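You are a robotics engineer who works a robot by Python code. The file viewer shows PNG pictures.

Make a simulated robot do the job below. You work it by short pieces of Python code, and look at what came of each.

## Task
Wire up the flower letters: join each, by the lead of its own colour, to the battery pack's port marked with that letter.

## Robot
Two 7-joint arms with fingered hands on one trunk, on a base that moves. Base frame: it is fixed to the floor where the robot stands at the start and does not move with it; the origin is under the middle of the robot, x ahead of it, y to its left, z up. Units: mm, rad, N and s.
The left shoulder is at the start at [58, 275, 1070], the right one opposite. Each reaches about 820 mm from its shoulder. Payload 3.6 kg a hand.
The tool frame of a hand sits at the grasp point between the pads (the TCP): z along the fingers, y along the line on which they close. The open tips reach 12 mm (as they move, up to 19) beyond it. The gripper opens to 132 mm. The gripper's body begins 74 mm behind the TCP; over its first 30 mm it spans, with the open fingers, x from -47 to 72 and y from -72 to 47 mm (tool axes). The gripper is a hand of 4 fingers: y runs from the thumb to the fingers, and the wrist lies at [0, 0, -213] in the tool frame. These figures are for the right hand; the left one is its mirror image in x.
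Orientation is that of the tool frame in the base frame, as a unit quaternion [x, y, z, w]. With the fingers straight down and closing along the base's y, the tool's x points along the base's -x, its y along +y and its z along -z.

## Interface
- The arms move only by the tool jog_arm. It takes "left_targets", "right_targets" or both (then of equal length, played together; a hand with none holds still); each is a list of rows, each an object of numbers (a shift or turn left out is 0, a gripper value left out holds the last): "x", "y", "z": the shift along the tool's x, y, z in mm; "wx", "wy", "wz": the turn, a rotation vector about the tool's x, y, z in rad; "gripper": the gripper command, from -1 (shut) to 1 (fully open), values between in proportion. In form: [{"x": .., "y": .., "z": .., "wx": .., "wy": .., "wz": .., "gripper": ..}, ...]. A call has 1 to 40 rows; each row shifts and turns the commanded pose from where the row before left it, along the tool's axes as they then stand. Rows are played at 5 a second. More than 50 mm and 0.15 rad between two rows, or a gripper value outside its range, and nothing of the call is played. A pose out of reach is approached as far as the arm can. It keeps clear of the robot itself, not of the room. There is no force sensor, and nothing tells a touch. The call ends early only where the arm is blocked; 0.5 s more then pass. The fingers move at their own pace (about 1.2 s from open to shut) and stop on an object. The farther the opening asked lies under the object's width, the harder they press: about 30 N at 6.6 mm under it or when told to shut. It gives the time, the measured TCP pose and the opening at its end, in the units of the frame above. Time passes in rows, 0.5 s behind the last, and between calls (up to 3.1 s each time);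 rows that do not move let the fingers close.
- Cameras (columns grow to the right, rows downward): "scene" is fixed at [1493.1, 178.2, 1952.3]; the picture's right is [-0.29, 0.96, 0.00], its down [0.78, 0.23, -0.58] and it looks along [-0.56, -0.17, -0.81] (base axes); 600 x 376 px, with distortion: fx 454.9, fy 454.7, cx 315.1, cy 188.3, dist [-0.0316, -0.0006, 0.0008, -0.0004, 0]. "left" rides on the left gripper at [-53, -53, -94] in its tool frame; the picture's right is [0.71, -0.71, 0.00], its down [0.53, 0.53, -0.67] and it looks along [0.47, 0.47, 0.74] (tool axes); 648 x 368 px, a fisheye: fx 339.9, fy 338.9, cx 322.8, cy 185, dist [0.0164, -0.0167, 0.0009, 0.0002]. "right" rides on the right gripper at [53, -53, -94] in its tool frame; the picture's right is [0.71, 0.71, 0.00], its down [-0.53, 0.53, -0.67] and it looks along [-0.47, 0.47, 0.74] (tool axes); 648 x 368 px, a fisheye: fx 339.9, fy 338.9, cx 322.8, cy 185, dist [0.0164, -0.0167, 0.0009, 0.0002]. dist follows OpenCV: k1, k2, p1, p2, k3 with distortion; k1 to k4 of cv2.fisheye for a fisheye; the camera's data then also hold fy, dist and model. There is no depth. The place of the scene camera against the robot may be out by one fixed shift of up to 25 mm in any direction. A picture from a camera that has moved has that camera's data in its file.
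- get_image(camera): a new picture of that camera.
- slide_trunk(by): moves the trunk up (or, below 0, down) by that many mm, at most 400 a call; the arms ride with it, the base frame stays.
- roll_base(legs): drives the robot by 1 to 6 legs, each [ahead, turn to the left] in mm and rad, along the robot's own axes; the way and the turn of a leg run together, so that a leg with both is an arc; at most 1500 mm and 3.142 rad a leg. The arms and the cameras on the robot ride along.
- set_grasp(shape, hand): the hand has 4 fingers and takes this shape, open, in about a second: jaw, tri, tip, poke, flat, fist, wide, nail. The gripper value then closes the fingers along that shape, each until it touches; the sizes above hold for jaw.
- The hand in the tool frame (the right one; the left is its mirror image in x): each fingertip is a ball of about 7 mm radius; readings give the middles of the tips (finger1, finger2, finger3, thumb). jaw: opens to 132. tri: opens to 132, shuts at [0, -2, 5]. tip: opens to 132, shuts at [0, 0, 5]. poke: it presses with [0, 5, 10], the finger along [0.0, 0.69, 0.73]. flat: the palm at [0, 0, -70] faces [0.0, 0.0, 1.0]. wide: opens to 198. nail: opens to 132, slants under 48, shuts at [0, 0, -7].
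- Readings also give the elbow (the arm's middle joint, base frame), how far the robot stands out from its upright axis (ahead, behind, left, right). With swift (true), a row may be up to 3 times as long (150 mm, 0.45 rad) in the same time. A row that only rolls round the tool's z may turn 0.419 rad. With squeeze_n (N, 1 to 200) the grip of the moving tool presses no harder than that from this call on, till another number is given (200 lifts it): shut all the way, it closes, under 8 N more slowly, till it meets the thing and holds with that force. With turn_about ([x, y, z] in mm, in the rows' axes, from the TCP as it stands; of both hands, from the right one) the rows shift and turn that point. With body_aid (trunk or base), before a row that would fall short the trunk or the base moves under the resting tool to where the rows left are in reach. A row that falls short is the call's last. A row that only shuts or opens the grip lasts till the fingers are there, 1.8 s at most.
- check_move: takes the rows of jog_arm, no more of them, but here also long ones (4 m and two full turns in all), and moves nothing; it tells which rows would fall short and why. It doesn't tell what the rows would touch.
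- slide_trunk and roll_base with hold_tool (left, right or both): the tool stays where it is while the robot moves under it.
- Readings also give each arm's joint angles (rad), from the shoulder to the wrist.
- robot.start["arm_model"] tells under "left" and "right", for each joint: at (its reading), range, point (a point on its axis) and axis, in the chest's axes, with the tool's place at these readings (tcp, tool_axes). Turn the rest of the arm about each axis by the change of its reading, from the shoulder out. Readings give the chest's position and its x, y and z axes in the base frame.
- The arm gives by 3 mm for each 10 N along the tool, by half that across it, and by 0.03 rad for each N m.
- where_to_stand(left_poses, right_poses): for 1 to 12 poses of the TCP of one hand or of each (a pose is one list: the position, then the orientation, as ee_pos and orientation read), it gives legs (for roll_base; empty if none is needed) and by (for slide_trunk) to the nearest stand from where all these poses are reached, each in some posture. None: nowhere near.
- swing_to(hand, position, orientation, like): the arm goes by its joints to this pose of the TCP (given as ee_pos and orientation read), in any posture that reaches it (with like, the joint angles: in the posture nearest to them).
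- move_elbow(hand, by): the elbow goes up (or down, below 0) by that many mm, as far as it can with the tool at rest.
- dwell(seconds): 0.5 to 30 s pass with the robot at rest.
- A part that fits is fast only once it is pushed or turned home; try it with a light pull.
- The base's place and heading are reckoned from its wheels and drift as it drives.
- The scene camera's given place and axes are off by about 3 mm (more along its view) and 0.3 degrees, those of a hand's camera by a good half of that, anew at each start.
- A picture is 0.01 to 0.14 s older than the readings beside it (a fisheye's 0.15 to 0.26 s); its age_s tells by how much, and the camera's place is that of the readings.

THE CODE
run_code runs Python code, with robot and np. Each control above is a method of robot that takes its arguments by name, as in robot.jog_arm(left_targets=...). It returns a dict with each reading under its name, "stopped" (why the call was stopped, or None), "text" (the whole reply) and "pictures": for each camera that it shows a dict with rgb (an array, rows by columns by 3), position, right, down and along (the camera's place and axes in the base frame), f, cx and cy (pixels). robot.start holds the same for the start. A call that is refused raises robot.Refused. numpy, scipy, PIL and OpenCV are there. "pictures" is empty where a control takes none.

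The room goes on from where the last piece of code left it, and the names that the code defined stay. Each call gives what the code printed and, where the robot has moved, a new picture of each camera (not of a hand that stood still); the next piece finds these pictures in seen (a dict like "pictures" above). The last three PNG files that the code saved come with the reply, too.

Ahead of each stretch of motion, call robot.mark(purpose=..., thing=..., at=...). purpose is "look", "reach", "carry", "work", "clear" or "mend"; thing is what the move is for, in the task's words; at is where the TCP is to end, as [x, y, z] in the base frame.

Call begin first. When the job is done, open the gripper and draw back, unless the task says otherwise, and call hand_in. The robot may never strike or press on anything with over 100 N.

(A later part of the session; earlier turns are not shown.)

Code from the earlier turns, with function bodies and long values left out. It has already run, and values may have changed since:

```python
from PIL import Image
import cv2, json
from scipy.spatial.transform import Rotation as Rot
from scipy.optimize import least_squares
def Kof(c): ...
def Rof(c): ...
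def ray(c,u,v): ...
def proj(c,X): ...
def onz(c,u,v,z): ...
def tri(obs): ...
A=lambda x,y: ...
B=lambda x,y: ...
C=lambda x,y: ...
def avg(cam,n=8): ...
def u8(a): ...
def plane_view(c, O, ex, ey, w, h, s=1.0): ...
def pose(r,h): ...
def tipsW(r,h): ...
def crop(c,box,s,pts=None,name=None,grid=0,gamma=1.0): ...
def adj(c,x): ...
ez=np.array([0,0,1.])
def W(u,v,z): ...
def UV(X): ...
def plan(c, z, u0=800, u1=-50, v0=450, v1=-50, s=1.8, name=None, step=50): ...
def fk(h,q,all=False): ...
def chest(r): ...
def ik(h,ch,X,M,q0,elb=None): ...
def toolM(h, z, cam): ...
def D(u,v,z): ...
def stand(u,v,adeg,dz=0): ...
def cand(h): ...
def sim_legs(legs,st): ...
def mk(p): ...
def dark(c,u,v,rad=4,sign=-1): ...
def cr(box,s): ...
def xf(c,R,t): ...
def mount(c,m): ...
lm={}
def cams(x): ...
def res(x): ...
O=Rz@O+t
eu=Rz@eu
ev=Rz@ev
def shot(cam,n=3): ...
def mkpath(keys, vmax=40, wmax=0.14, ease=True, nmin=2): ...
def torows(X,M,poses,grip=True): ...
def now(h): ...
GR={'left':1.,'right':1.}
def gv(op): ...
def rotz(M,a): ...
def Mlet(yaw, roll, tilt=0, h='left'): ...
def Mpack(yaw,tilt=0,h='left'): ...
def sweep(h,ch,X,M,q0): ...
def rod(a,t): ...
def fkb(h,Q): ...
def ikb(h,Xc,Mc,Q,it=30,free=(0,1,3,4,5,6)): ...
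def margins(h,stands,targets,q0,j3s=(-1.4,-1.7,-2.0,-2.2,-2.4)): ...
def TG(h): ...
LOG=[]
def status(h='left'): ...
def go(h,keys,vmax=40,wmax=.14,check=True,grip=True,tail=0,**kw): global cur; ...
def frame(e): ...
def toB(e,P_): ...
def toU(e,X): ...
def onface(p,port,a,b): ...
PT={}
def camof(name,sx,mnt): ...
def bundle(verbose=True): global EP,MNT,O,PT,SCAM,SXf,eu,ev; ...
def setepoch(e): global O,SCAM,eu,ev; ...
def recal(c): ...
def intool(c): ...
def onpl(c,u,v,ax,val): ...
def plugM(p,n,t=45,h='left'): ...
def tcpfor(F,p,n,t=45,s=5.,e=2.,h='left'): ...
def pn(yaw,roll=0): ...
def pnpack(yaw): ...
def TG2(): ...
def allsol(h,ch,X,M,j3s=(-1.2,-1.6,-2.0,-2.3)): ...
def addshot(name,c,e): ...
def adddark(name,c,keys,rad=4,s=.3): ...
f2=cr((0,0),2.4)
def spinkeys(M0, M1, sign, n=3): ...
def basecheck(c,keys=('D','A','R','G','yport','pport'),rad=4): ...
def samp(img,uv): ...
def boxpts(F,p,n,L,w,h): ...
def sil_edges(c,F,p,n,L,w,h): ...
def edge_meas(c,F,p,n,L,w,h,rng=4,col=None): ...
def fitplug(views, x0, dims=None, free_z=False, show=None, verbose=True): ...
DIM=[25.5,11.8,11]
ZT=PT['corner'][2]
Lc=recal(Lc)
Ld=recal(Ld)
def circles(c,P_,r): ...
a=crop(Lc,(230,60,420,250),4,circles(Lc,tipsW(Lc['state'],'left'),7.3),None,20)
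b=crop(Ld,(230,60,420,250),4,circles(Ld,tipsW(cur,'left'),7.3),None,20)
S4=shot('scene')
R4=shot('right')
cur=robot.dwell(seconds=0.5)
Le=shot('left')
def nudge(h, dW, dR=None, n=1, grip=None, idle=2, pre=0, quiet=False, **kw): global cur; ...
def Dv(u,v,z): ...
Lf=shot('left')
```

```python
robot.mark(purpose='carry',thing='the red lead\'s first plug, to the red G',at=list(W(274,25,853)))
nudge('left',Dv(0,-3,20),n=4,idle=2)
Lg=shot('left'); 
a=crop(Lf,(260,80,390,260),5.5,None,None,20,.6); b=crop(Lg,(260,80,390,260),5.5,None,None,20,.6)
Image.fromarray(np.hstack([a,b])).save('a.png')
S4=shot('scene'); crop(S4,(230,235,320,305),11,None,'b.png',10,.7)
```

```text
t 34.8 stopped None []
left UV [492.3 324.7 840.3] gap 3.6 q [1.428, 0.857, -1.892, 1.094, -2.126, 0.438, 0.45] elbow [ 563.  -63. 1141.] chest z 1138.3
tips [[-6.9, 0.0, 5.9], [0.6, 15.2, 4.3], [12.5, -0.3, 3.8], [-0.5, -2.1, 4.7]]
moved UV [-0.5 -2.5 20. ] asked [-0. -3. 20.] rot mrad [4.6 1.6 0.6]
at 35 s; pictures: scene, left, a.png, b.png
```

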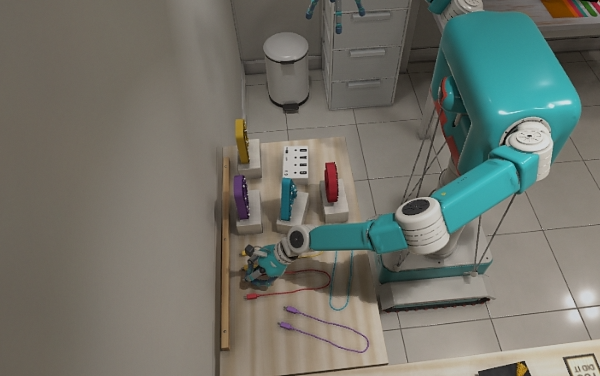

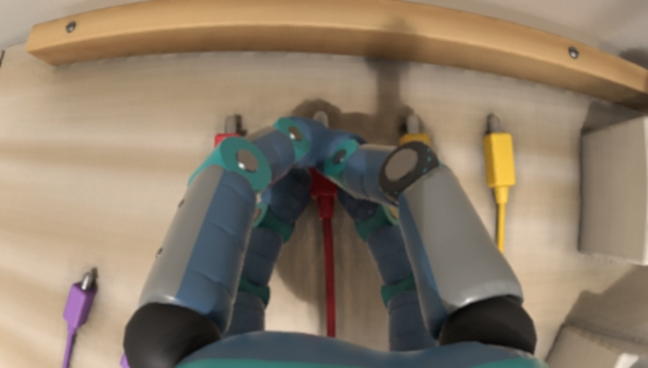

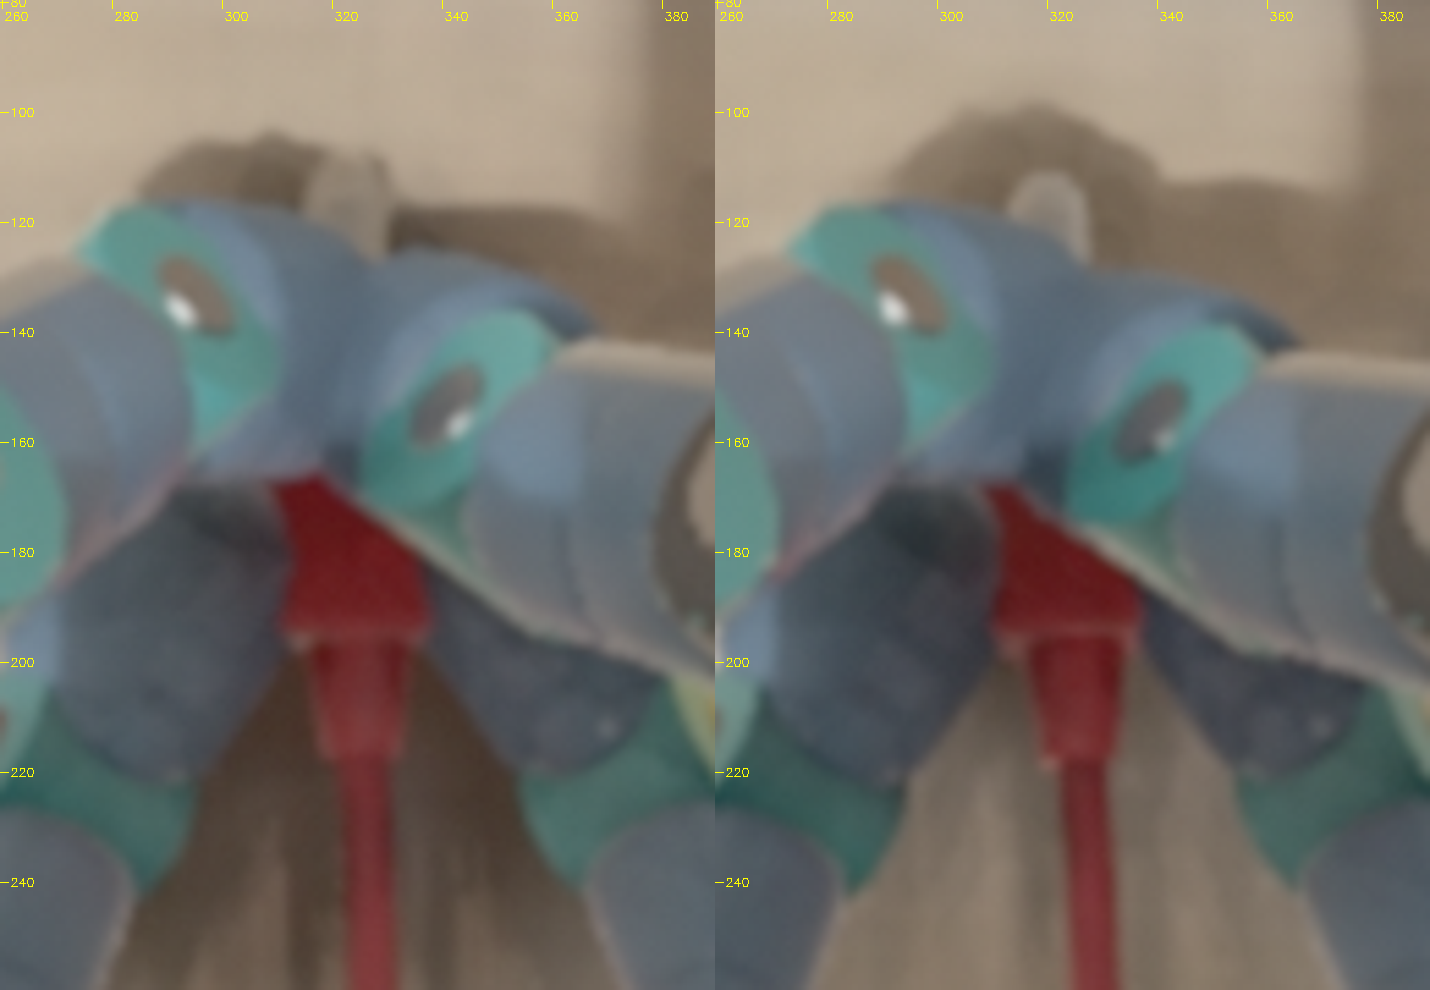

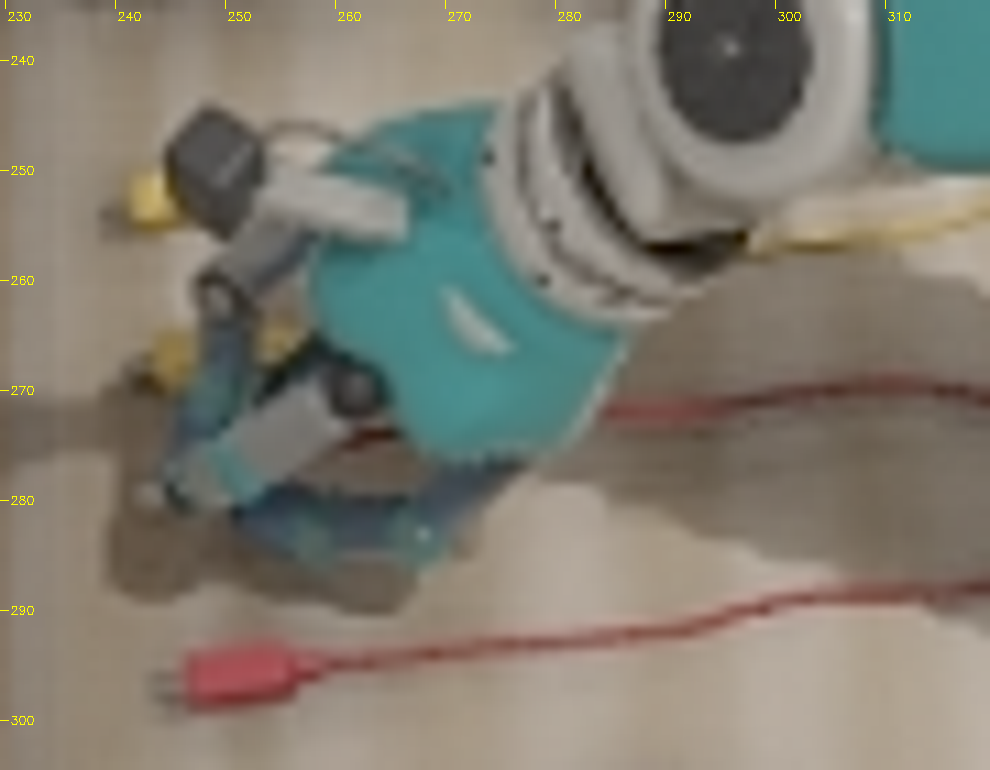

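```python
def go2(kl,kr,vmax=40,wmax=.14,tail=1,check=True,**kw):
    global cur
    rows={}
    def build(h,k,nmin):
        X,M=now(h); return torows(X,M,mkpath([(X,M,GR[h])]+k,vmax,wmax,nmin=nmin),any(kk[2]!=GR[h] for kk in k))
    n=max(len(build(h,k,2)) for h,k in (('left',kl),('right',kr)) if k)
    for h,k in (('left',kl),('right',kr)):
        if k: rows[h+'_targets']=build(h,k,n)+[dict(x=0.)]*tail
    n+=tail
    if check:
        o=robot.check_move(**{k:v[:40] for k,v in rows.items()})
        if 'every row is in reach' not in o['text']: print('NOT MOVED:',o['text']); return False
    for i in range(0,n,40):
        cur=robot.jog_arm(**{k:v[i:i+40] for k,v in rows.items()},**kw); LOG.append({k:v for k,v in cur.items() if k!='pictures'})
        if cur['stopped']: break
    for h,k in (('left',kl),('right',kr)):
        if k:
            GR[h]=k[-1][2]; X,M=now(h); status(h); print('rows',n,'err UV',UV(X)-UV(k[-1][0]),'rot mrad',1e3*Rot.from_matrix(M@k[-1][1].T).as_rotvec())
    return True
def lookpose(h,campos,target,off=30,side=-ez):
    # the target lies 'off' degrees from the finger axis; the camera stands on 'side' of the hand
    d=target-campos; d/=np.linalg.norm(d); s=side-d*(side@d); s/=np.linalg.norm(s); o=np.radians(off)
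    z=d*np.cos(o)+s*np.sin(o); M=toolM(h,z,s)
    return campos-M@np.array([53 if h=='right' else -53,-53,-94.]),M
XR,MR=lookpose('right',W(0,-20,900),W(274,20,845),off=30); print(UV(XR),UV(XR-213*MR[:,2]),UV(XR+np.array([[73,0,5],[0,73,5],[-73,0,5],[0,-73,5]])@MR.T))
X0r,M0r=now('right'); sk=spinkeys(M0r,MR,0)
kr=[(W(20,10,1060),sk(.55),1.),(XR,MR,1.)]
Ml=plugM(*pn(0))[0]
kl=[(W(475,235,975),Ml,-1),(W(405,40,990),Ml,-1),(W(330,-25,930),Ml,-1),(W(280,-12,866),Ml,-1)]
robot.mark(purpose='carry',thing='the red lead\'s first plug, to the red G',at=list(W(274,25,853)))
if go2(kl,kr,vmax=35,tail=2):
    Lh=shot('left'); Rh=shot('right'); Sh=shot('scene')
    crop(Lh,(0,0,648,368),2.4,None,'a.png',50); crop(Rh,(0,0,648,368),2.4,None,'b.png',50); crop(Sh,(220,130,420,376),5,None,'c.png',20,.8)
```

```text
[118.8  -2.7 894.4] [ -39.7  -25.8 1034.8] [[ 96.3 -58.1 852.3]
 [163.7 -48.3 929.9]
 [148.8  53.9 929.9]
 [ 81.4  44.1 852.3]]
NOT MOVED: left hand would fall short: row 12, 13, 14, 15, 16 (row 12: joint 3, 4 at its end (1 is at the shoulder); short by 9.0 mm and 0.0 rad; another posture of the arm reaches the last pose; with body_aid the robot looks for a place from which the rows are in reach)
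left fingertips at the last pose, as now bent (base frame): [[736.0, 89.0, 864.0], [737.0, 103.0, 854.0], [719.0, 94.0, 855.0], [729.0, 90.0, 863.0]]
right fingertips at the last pose, as now bent (base frame): [[540.0, 68.0, 854.0], [605.0, 85.0, 930.0], [630.0, -14.0, 931.0], [564.0, -31.0, 853.0]]
at 35 s; pictures: scene
```

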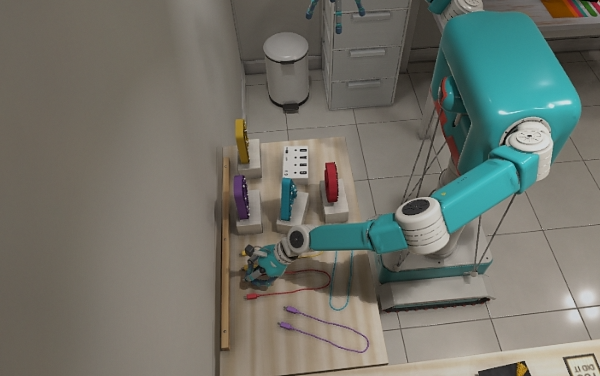

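```python
My=lambda a,r=0:plugM(*pn(a,r))[0]
kl=[(W(470,235,945),My(-5),-1),(W(420,95,935),My(-15),-1),(W(385,18,882),My(-15),-1),(W(330,-6,868),My(-6),-1),(W(280,-8,864),Ml,-1)]
if go2(kl,kr,vmax=35,tail=2):
    Lh=shot('left'); Rh=shot('right'); Sh=shot('scene')
    crop(Lh,(0,0,648,368),2.4,None,'a.png',50); crop(Rh,(0,0,648,368),2.4,None,'b.png',50); crop(Sh,(220,130,420,376),5,None,'c.png',20,.8)
```

```text
NOT MOVED: left hand would fall short: row 14, 15 (row 14: joint 4, 5 at its end (1 is at the shoulder); short by 17.0 mm and 0.035 rad; another posture of the arm reaches the last pose; with body_aid the robot looks for a place from which the rows are in reach)
left fingertips at the last pose, as now bent (base frame): [[737.0, 86.0, 862.0], [738.0, 99.0, 852.0], [720.0, 91.0, 853.0], [730.0, 87.0, 860.0]]
right fingertips at the last pose, as now bent (base frame): [[540.0, 68.0, 854.0], [605.0, 85.0, 930.0], [630.0, -14.0, 930.0], [564.0, -31.0, 853.0]]
at 35 s; pictures: scene
```

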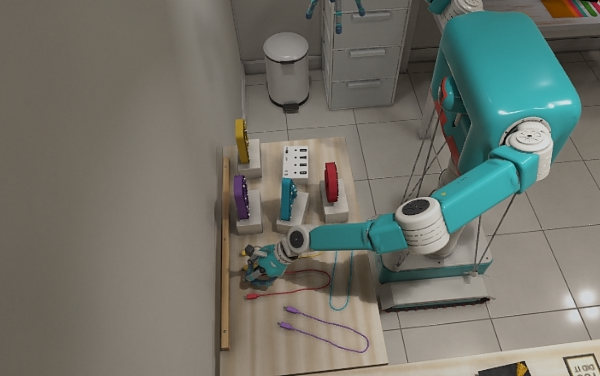

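```python
np.set_printoptions(precision=2)
cp_,cR_=chest(cur); print(UV(cp_))
for dz,dv in ((0,0),(70,0),(-120,0),(0,-60)):
  for roll in (0,-25,25):
    X,M=tcpfor(W(274,10,845),*pn(0,roll)); print(dz,dv,roll,[ (q[2:].round(2).tolist()) for q,e in allsol('left',(cp_+dz*ez+dv*ev,cR_),X,M,(-1.7,-2.2))])
```

```text
[ 142.39 -385.86 1138.3 ]
0 0 0 [[-1.7, 2.39, -2.77, 1.71, 1.28], [-2.2, 2.38, -2.61, 1.42, 1.85]]
0 0 -25 [[-1.7, 2.2, -2.56, 2.02, 1.07], [-2.2, 2.18, -2.14, 1.45, 1.62]]
0 0 25 [[-1.7, 2.47, -3.1, 1.31, 1.5], [-2.2, 2.46, 3.14, 1.3, 1.99]]
70 0 0 [[-1.7, 2.23, -2.99, 1.65, 1.19], [-2.2, 2.22, -2.77, 1.48, 1.78]]
70 0 -25 [[-1.7, 2.04, -2.84, 1.98, 0.94], [-2.2, 2.03, -2.33, 1.59, 1.55]]
70 0 25 [[-1.7, 2.29, 3.0, 1.22, 1.48], [-2.2, 2.28, 3.0, 1.29, 1.98]]
-120 0 0 [[-1.7, 2.53, -2.3, 1.58, 1.43], [-2.2, 2.52, -2.3, 1.13, 1.82]]
-120 0 -25 [[-1.7, 2.35, -2.06, 1.85, 1.23], [-2.2, 2.33, -1.86, 1.13, 1.52]]
-120 0 25 [[-1.7, 2.65, -2.68, 1.29, 1.6], [-2.2, 2.64, -2.81, 1.12, 2.0]]
0 -60 0 [[-1.7, 2.22, -2.7, 1.5, 1.21], [-2.2, 2.21, -2.6, 1.24, 1.7]]
0 -60 -25 [[-1.7, 2.04, -2.55, 1.84, 0.96], [-2.2, 2.03, -2.2, 1.38, 1.42]]
0 -60 25 [[-1.7, 2.29, -3.0, 1.11, 1.49], [-2.2, 2.28, -3.09, 1.07, 1.98]]
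at 35 s; pictures: none, as the robot has not moved
```

```python
np.set_printoptions(precision=1)
def chk(h,keys,vmax=35,wmax=.14,pr=True):
    X,M=now(h); rows=torows(X,M,mkpath([(X,M,GR[h])]+keys,vmax,wmax),False)
    o=robot.check_move(**{h+'_targets':rows[:40]}); t=o['text'].split('\n')[0]
    if pr: print(len(rows),t[:260])
    return 'every row' in t
for roll in (-10,-18,-25):
  for zz in (0,15):
    kl=[(W(475,235,945),My(0,roll/2),-1),(W(425,95,925),My(0,roll),-1),(W(385,20,875+zz),My(0,roll),-1),(W(330,-2,862+zz),My(0,roll),-1),(W(276,-6,860+zz/2),My(0,roll),-1)]
    print(roll,zz,end=' '); chk('left',kl)
```

```text
-10 0 17 every row is in reach
-10 15 17 every row is in reach
-18 0 17 every row is in reach
-18 15 17 every row is in reach
-25 0 17 every row is in reach
-25 15 17 every row is in reach
at 35 s; pictures: scene
```

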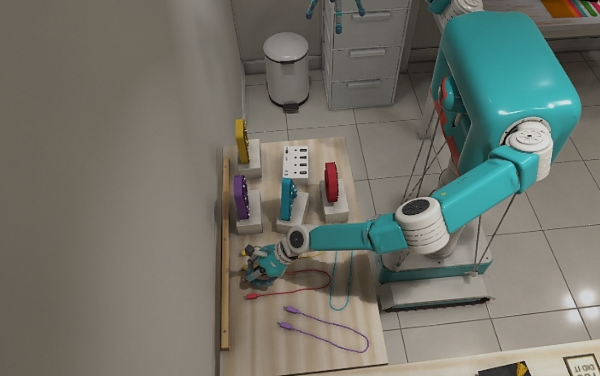

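```python
roll=-12
kl=[(W(475,235,945),My(0,roll/2),-1),(W(425,95,925),My(0,roll),-1),(W(385,20,890),My(0,roll),-1),(W(330,-2,875),My(0,roll),-1),(W(276,-6,864),My(0,roll),-1)]
if go2(kl,kr,vmax=35,tail=2):
    Lh=shot('left'); Rh=shot('right'); Sh=shot('scene')
    crop(Lh,(0,0,648,368),2.4,None,'a.png',50); crop(Rh,(0,0,648,368),2.4,None,'b.png',50); crop(Sh,(220,130,420,376),5,None,'c.png',20,.8)
```

```text
t 39.9 stopped None []
left UV [276.6  -7.7 863.8] gap 3.3 q [1.583, 0.541, -1.925, 2.335, -2.52, 1.73, 1.442] elbow [ 456.  -27. 1159.] chest z 1139.7
tips [[-6.9, 0.0, 5.9], [0.6, 15.2, 4.3], [12.5, -0.3, 3.8], [-1.1, -0.3, 3.8]]
rows 19 err UV [ 0.6 -1.7 -0.2] rot mrad [-2.7 -2.1 -2.3]
t 39.9 stopped None []
right UV [118.5  -4.6 894.9] gap 132.1 q [1.068, 0.853, -1.227, 2.061, -1.84, 0.668, 2.274] elbow [-317. -112. 1064.] chest z 1139.7
tips [[72.4, -0.1, 4.9], [-0.3, 72.2, 5.3], [-72.3, 0.3, 5.1], [-0.2, -73.0, 5.7]]
rows 19 err UV [-0.3 -1.9  0.5] rot mrad [ 1.2  3.3 -0. ]
at 40 s; pictures: scene, right, left, a.png, b.png, c.png
```

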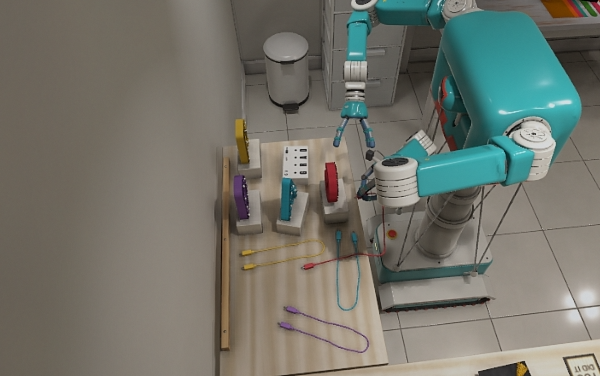

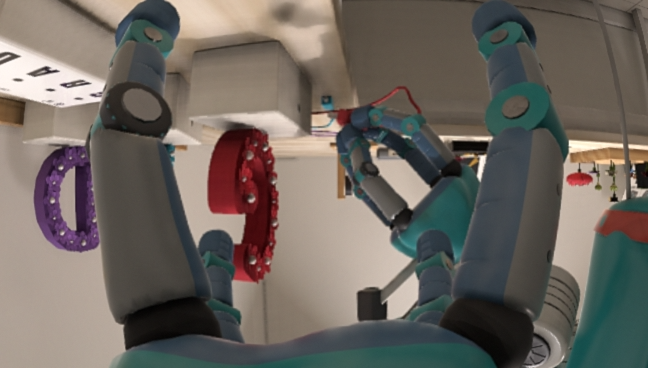

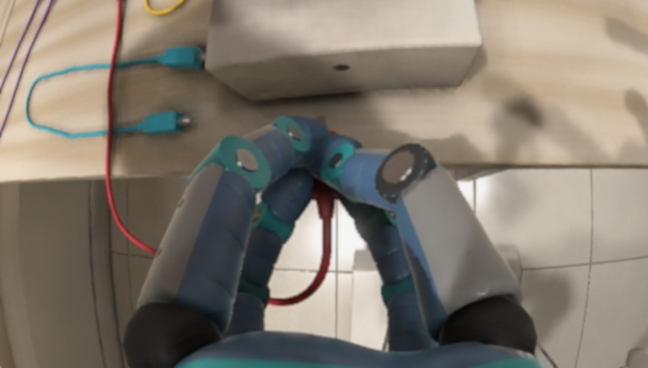

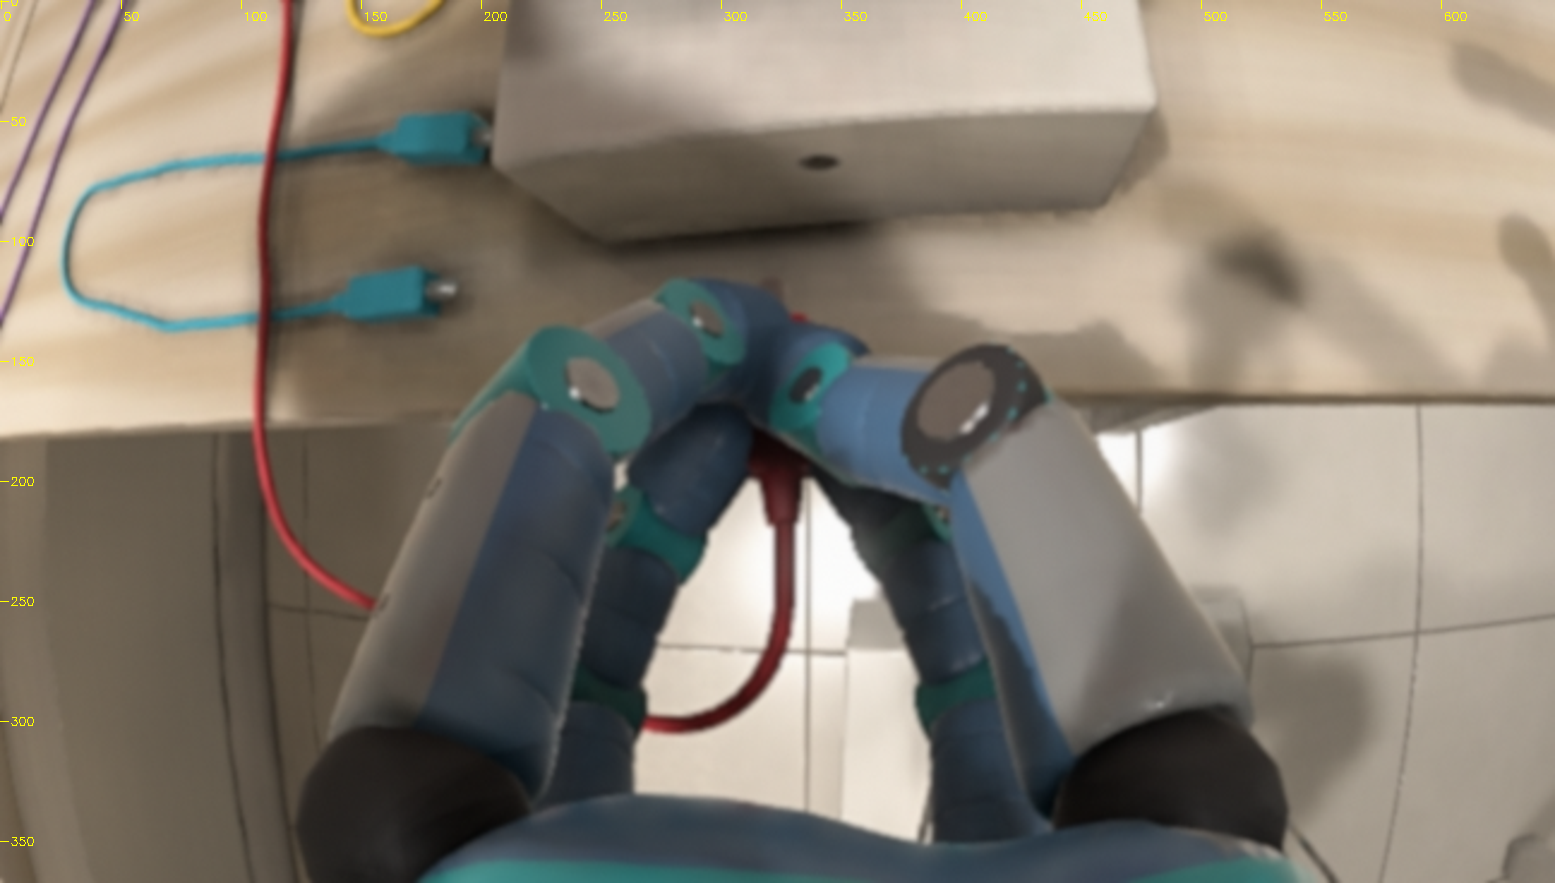

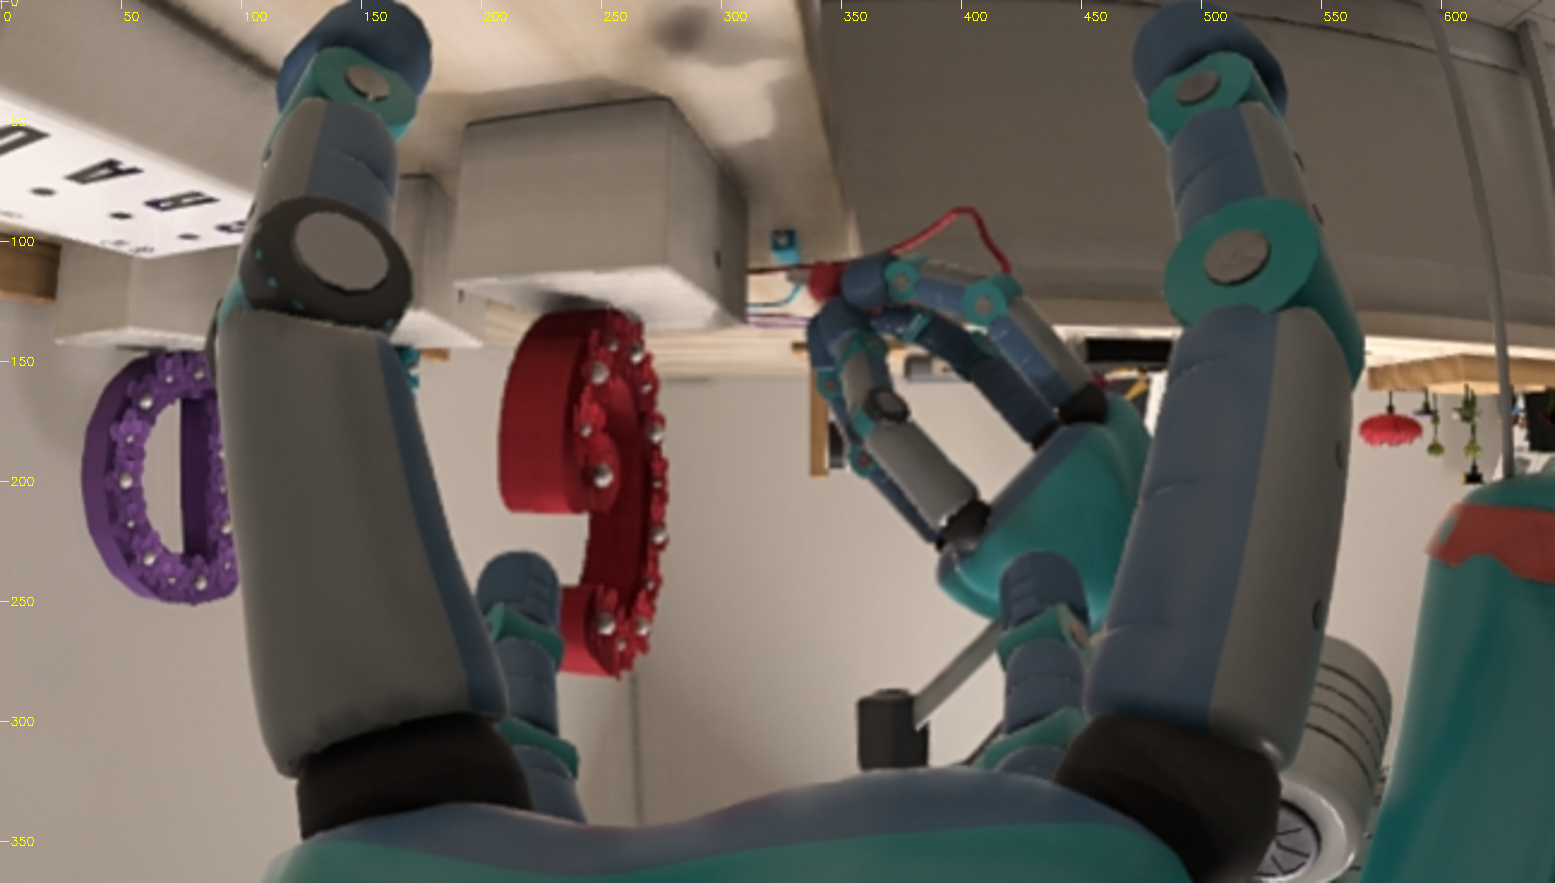

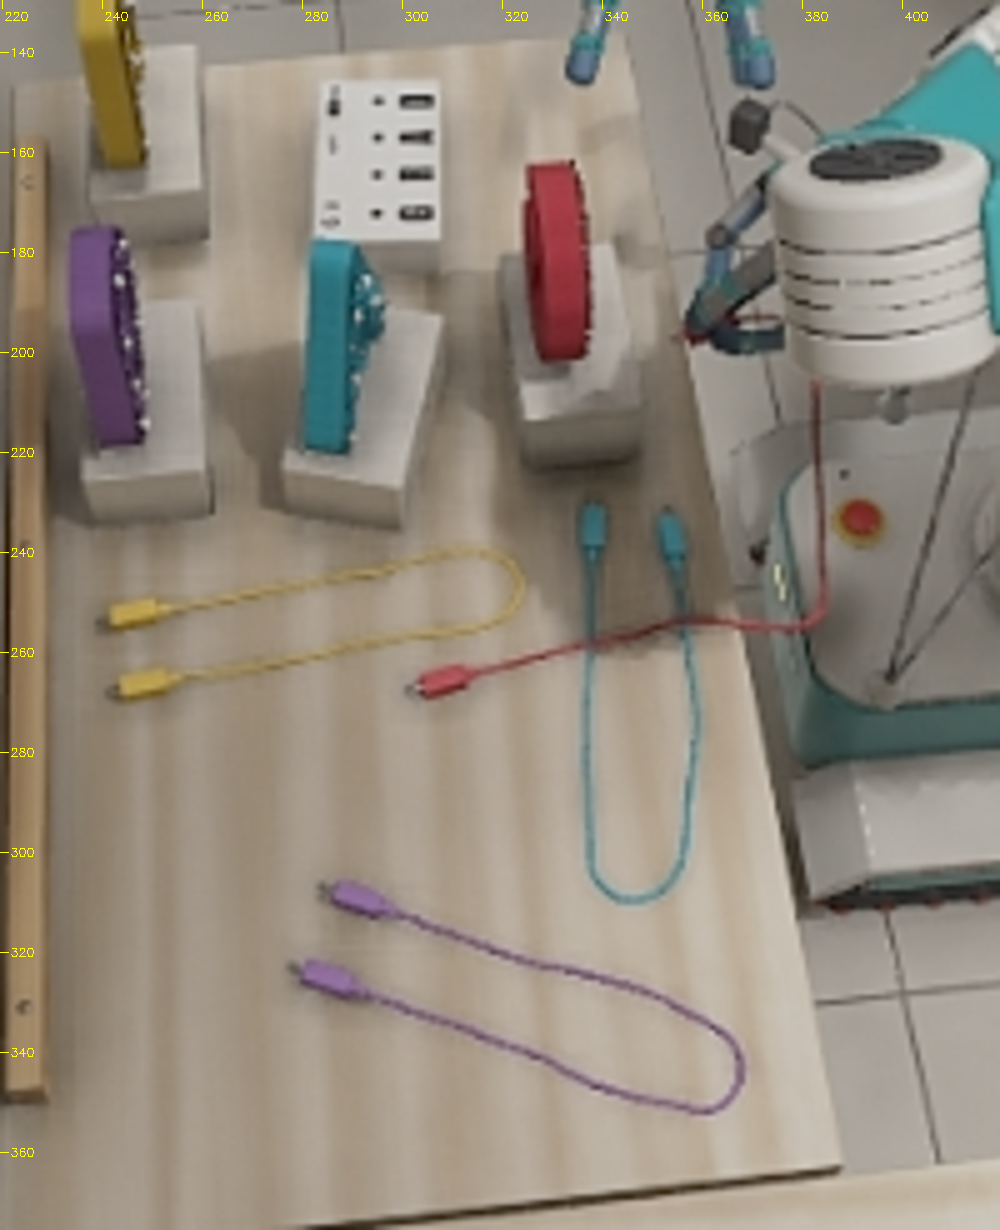

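```python
crop(Rh,(285,75,405,155),12,None,'a.png',10,.8)
crop(Lh,(285,50,375,230),6.5,None,'b.png',10,.7)
hL=dark(Lh,*f2(820,162),11); hR=dark(Rh,*f2(717,259),5); print(hL,hR); X,e=tri([(Lh,*hL),(Rh,*hR)]); print(UV(X),e)
print('plinth corners L',UV(onz(Lh,*f2(493,165),852.7)),UV(onz(Lh,*f2(1154,105),852.7)),'bottom',UV(onz(Lh,*f2(605,241),ZT)),UV(onz(Lh,*f2(1105,205),ZT)))
print(UV(tri([(Lh,*f2(1154,105)),(Rh,*f2(667,265))])[0]),UV(tri([(Lh,*f2(493,165)),(Rh,*f2(748,323))])[0]),UV(tri([(Lh,*f2(1105,205)),(Rh,*f2(669,98))])[0]))
```

```text
(np.float64(340.7057514870497), np.float64(67.7367804786661)) (np.float64(299.86337843736356), np.float64(107.84329986905281))
[274.2  37.4 838.9] [0.3, 0.3]
plinth corners L [333.7  39.1 852.7] [215.3  41.1 852.7] bottom [333.   39.1 800.4] [214.7  41.8 800.4]
[215.7  40.1 853.3] [333.4  38.5 853.1] [215.2  40.5 802.7]
at 40 s; pictures: a.png, b.png
```

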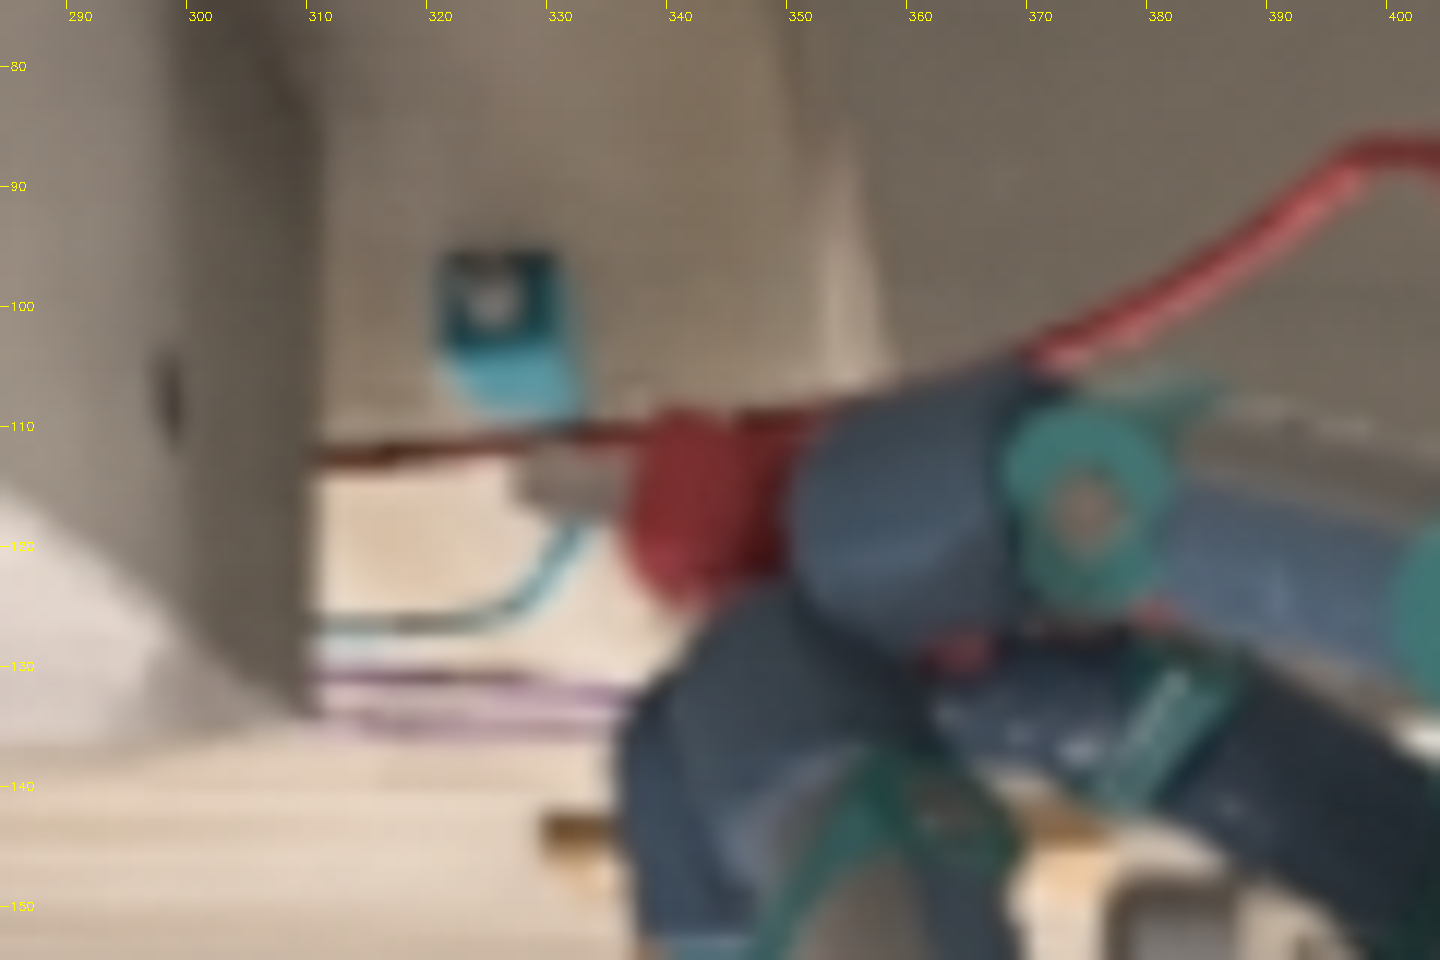

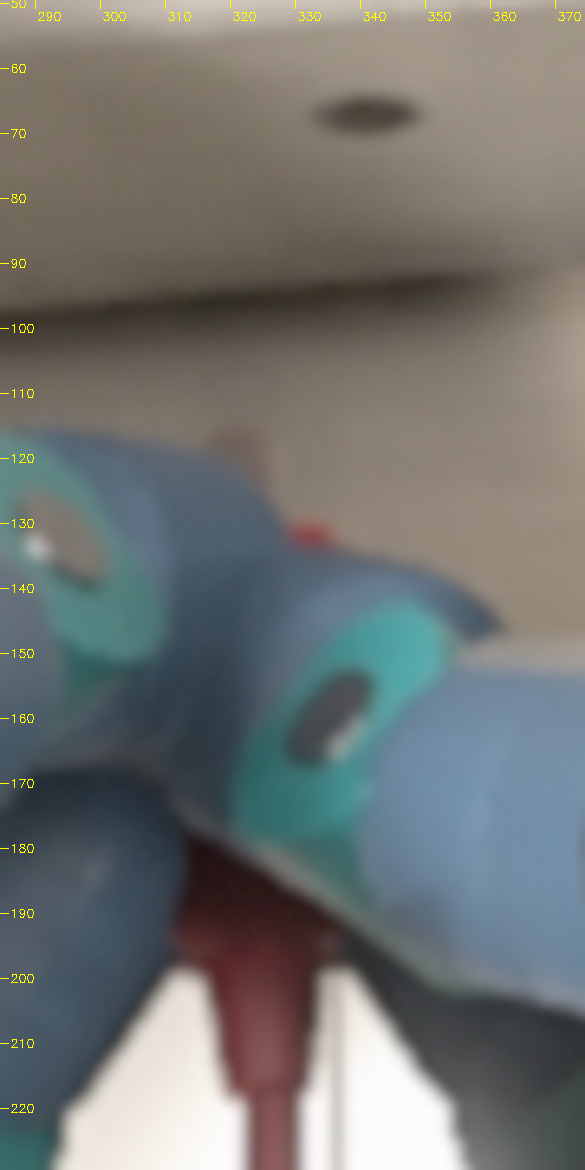

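```python
PINL=9.5
def plug_lines(F,p,n,L=None):
    l=np.cross(n,p); V=boxpts(F,p,n,DIM[0],DIM[1],DIM[2]); segs=[V[[i,i|b]] for i in range(8) for b in (1,2,4) if not i&b]
    ring=lambda x,r:np.array([F+x*p+r*(np.cos(t)*l+np.sin(t)*n) for t in np.linspace(0,2*np.pi,17)])
    return segs+[ring(0,2.75),ring(PINL-2,2.75),ring(PINL,1.6),ring(-DIM[0],3.7),ring(-DIM[0]-9,2.6)]
def overlay(c,box,s,segs,gamma=.8,name=None,pts=None):
    v=crop(c,box,s,pts,None,10,gamma)
    for sg in segs:
        q=(proj(c,sg)+.5-box[:2])*s-.5; cv2.polylines(v,[np.round(q*8).astype(np.int32)],False,(255,255,0),1,cv2.LINE_AA,3)
    if name: Image.fromarray(v).save(name)
    return v
def fitpts(ob,F0,p0,n0,wrot=(8,8,4)):
    # ob: (cam, point in the plug's axes (p,l,n), u, v, sigma)
    l0=np.cross(n0,p0); B0=np.c_[p0,l0,n0]
    def un(x): Bm=B0@Rot.from_rotvec(np.radians(x[3:])).as_matrix(); return F0+x[:3],Bm
    def res(x):
        F,Bm=un(x); return np.r_[np.concatenate([(proj(c,F+Bm@np.array(q,float))[0]-(u,v))/s for c,q,u,v,s in ob]),x[3]/wrot[2],x[4]/wrot[0]/3,x[5]/wrot[1]]
    f=least_squares(res,np.zeros(6)); F,Bm=un(f.x); print('res',f.fun.round(1)); return F,Bm[:,0],Bm[:,2]
def pinfo(F,p,n,h='left'):
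    X,M=now(h); pu=UV(O+p); a=M@np.array([-1,-1,0])/2**.5; l=np.cross(a,M[:,2])
    print('F',UV(F),'tip',UV(F+PINL*p),'yaw',round(np.degrees(np.arctan2(pu[0],pu[1])),1),'pitch',round(np.degrees(np.arcsin(pu[2])),1),'| in hand t',round(np.degrees(np.arctan2(p@M[:,2],p@a)),1),'yaw',round(np.degrees(np.arcsin(p@l)),1),'F tool',M.T@(F-X))
X,M=now('left'); p0,n0=pn(0,-12); F0=X+14*p0-14*n0
ob=[(Lh,(PINL,0,0),320.8,115.7,.5),(Lh,(-34.5,0,0),325.5,218.5,.7),(Lh,(-25.5,0,-5.5),324.3,198.5,.7),(Lh,(0,-5.9,5.5),335.5,130.5,1.),
    (Rh,(PINL,0,0),326.8,114.6,.5),(Rh,(0,-5.9,-5.5),339,108.5,.8),(Rh,(0,5.9,5.5),336,124,1.5),(Rh,(-25.5,5.9,5.5),365.5,130.5,1.)]
F,p,n=fitpts(ob,F0,p0,n0); pinfo(F,p,n)
sg=plug_lines(F,p,n)
overlay(Rh,(285,85,395,145),12,sg,name='a.png'); overlay(Lh,(285,95,375,230),7,sg,name='b.png')
H,e=tri([(Lh,340.9,67.3),(Rh,298.6,108.)]); print(UV(H),e)
```

```text
res [-0.5 -1.3 -0.3  0.6  0.1  1.8  0.9 -2.3  0.8 -1.2 -0.4 -1.1  0.8  0.5  0.6  0.7 -0.1  0.6  0.3]
F [281.3   6.  845.6] tip [282.2  15.2 843.2] yaw 5.7 pitch -14.5 | in hand t 60.6 yaw 2.5 F tool [ 2.   3.1 23. ]
[274.1  38.1 838.9] [0.1, 0.1]
at 40 s; pictures: a.png, b.png
```

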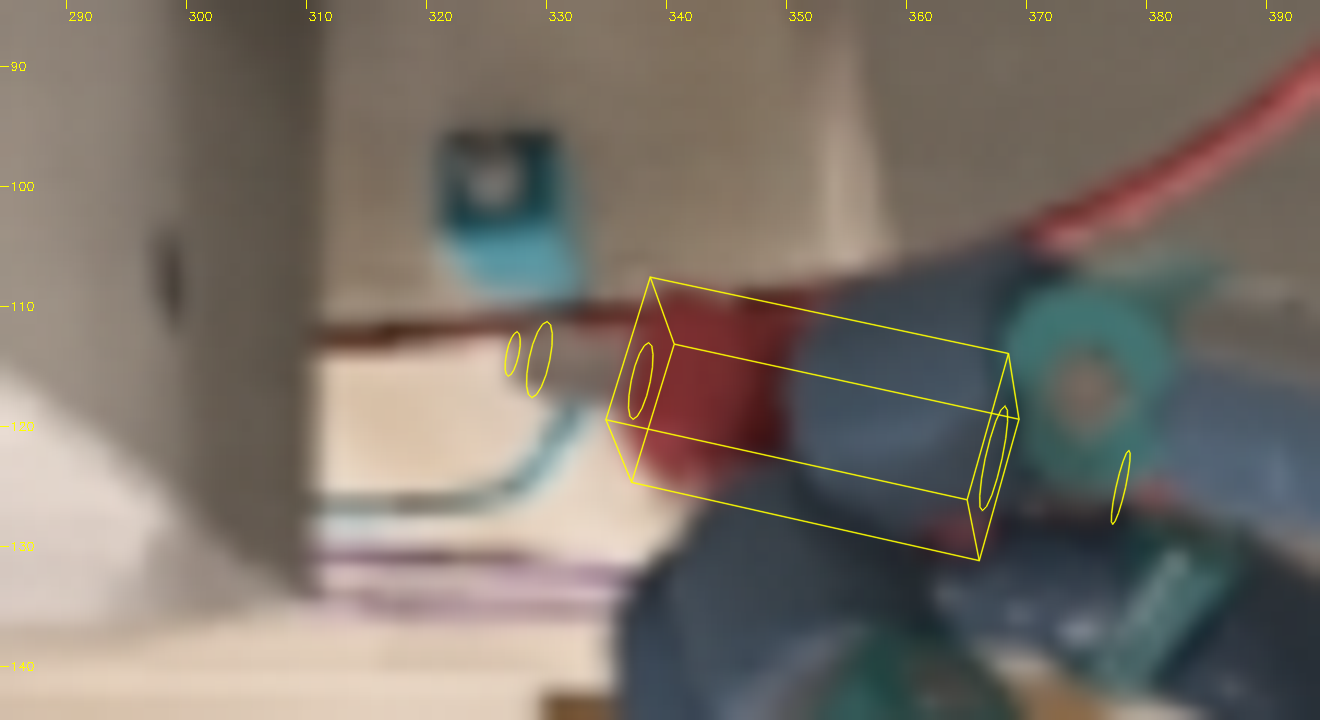

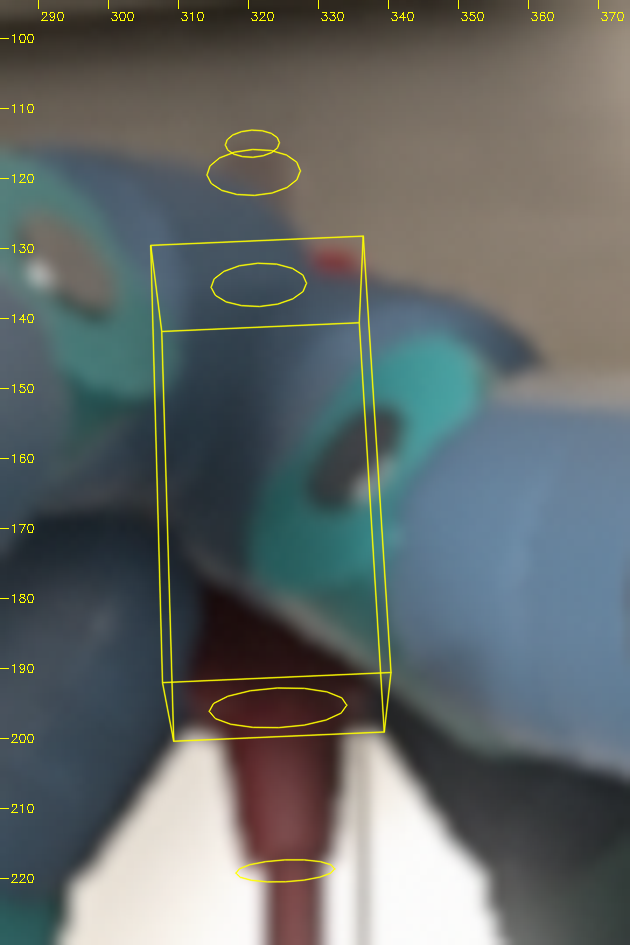

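```python
def aimpose(h,F,p,Ft,pt,roll=0):
    X,M=now(h); ax=np.cross(p,pt); an=np.arctan2(np.linalg.norm(ax),p@pt); R=Rot.from_rotvec(pt*np.radians(roll)).as_matrix()@Rot.from_rotvec(ax/max(np.linalg.norm(ax),1e-9)*an).as_matrix()
    return Ft+R@(X-F),R@M
def rel(h,F,p,n): X,M=now(h); return M.T@(F-X),M.T@p,M.T@n
def unrel(h,r): X,M=now(h); return X+M@r[0],M@r[1],M@r[2]
HELD=rel('left',F,p,n); Hr=W(274.1,38.8,838.9); pr_=pn(1)[0]
Xt,Mt=aimpose('left',F,p,Hr-(PINL+5)*pr_+0.5*ez,pr_)
robot.mark(purpose='work',thing='the red lead\'s first plug, into the red G\'s port',at=list(Xt+14.5*pr_))
if go2([(Xt,Mt,-1)],None,vmax=12,wmax=.09,tail=1):
    Li=shot('left'); Ri=shot('right'); F,p,n=unrel('left',HELD); pinfo(F,p,n); sg=plug_lines(F,p,n)
    overlay(Ri,(285,80,375,135),15,[],name='a.png',pts=proj(Ri,[F+PINL*p,F,Hr])); overlay(Li,(285,75,375,230),7,[],name='b.png',pts=proj(Li,[F+PINL*p,F,Hr,F-34.5*p]))
```

```text
t 41.6 stopped None []
left UV [269.5   6.  851.4] gap 3.4 q [1.66, 0.333, -2.196, 2.265, -2.709, 1.822, 1.688] elbow [ 397.  -28. 1162.] chest z 1141.0
tips [[-6.9, 0.0, 5.9], [0.6, 15.2, 4.3], [12.5, -0.3, 3.8], [-1.1, -0.3, 3.8]]
rows 6 err UV [-0.9 -0.1 -2.1] rot mrad [-0.6 -1.6 -2. ]
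F [273.   24.2 837.3] tip [273.1  33.7 837.3] yaw 0.9 pitch 0.1 | in hand t 60.6 yaw 2.5 F tool [ 2.   3.1 23. ]
at 42 s; pictures: scene, left, a.png, b.png
```

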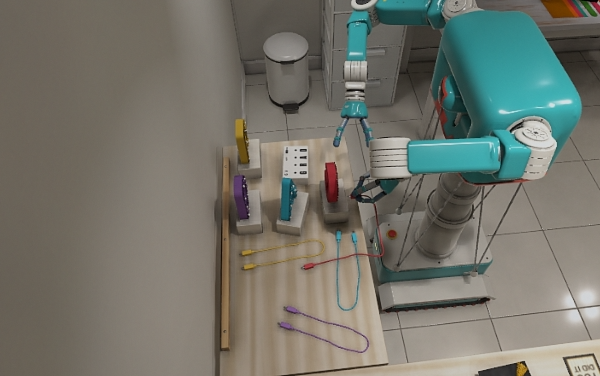

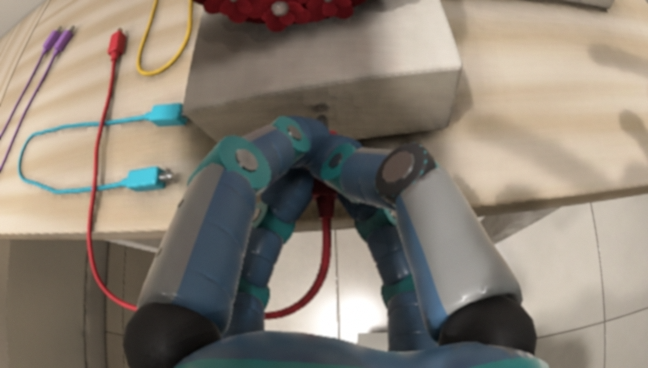

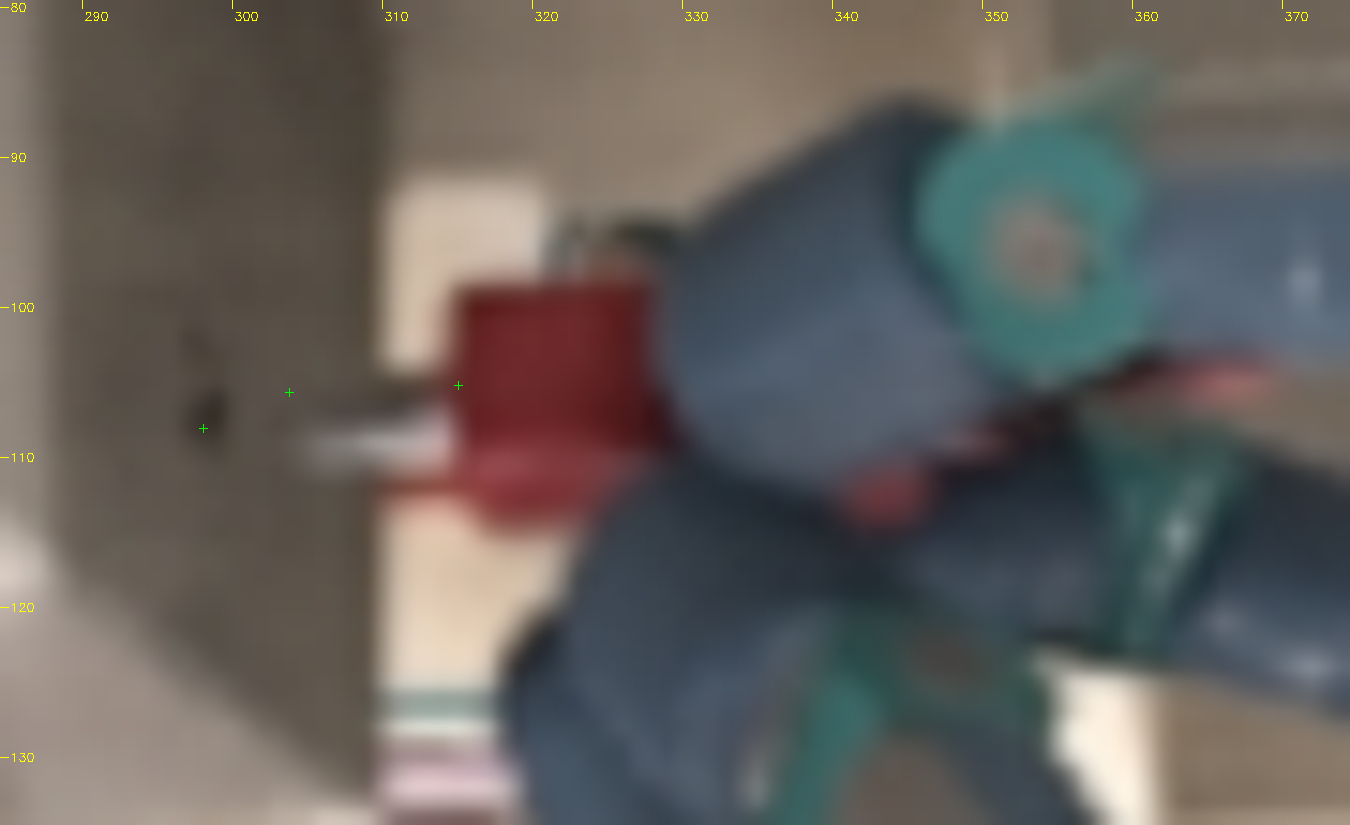

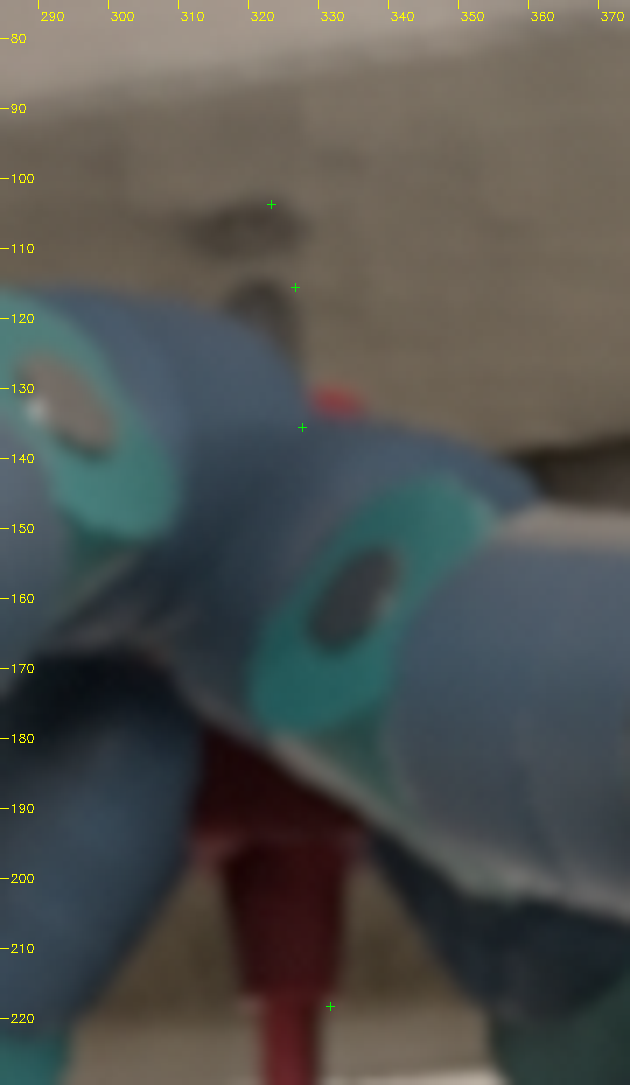

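```python
nudge('left',pr_*15.5,n=5,idle=2)
Lj=shot('left'); Rj=shot('right')
a=crop(Ri,(180,30,380,150),7,None,None,10,.7); b=crop(Rj,(180,30,380,150),7,None,None,10,.7); Image.fromarray(np.vstack([a,b])).save('a.png')
crop(Lj,(270,75,390,230),7,None,'b.png',10,.7)
```

```text
t 43.1 stopped None []
left UV [269.8  19.8 852.7] gap 3.4 q [1.738, 0.325, -2.232, 2.25, -2.669, 1.738, 1.726] elbow [ 385.  -29. 1177.] chest z 1137.6
tips [[-6.9, 0.0, 5.9], [0.6, 15.2, 4.3], [12.5, -0.3, 3.8], [-0.5, 0.7, 2.6]]
moved UV [ 0.3 13.8  1.3] asked [ 0.3 15.5  0. ] rot mrad [6.9 1.6 2.3]
at 43 s; pictures: scene, left, a.png, b.png
```

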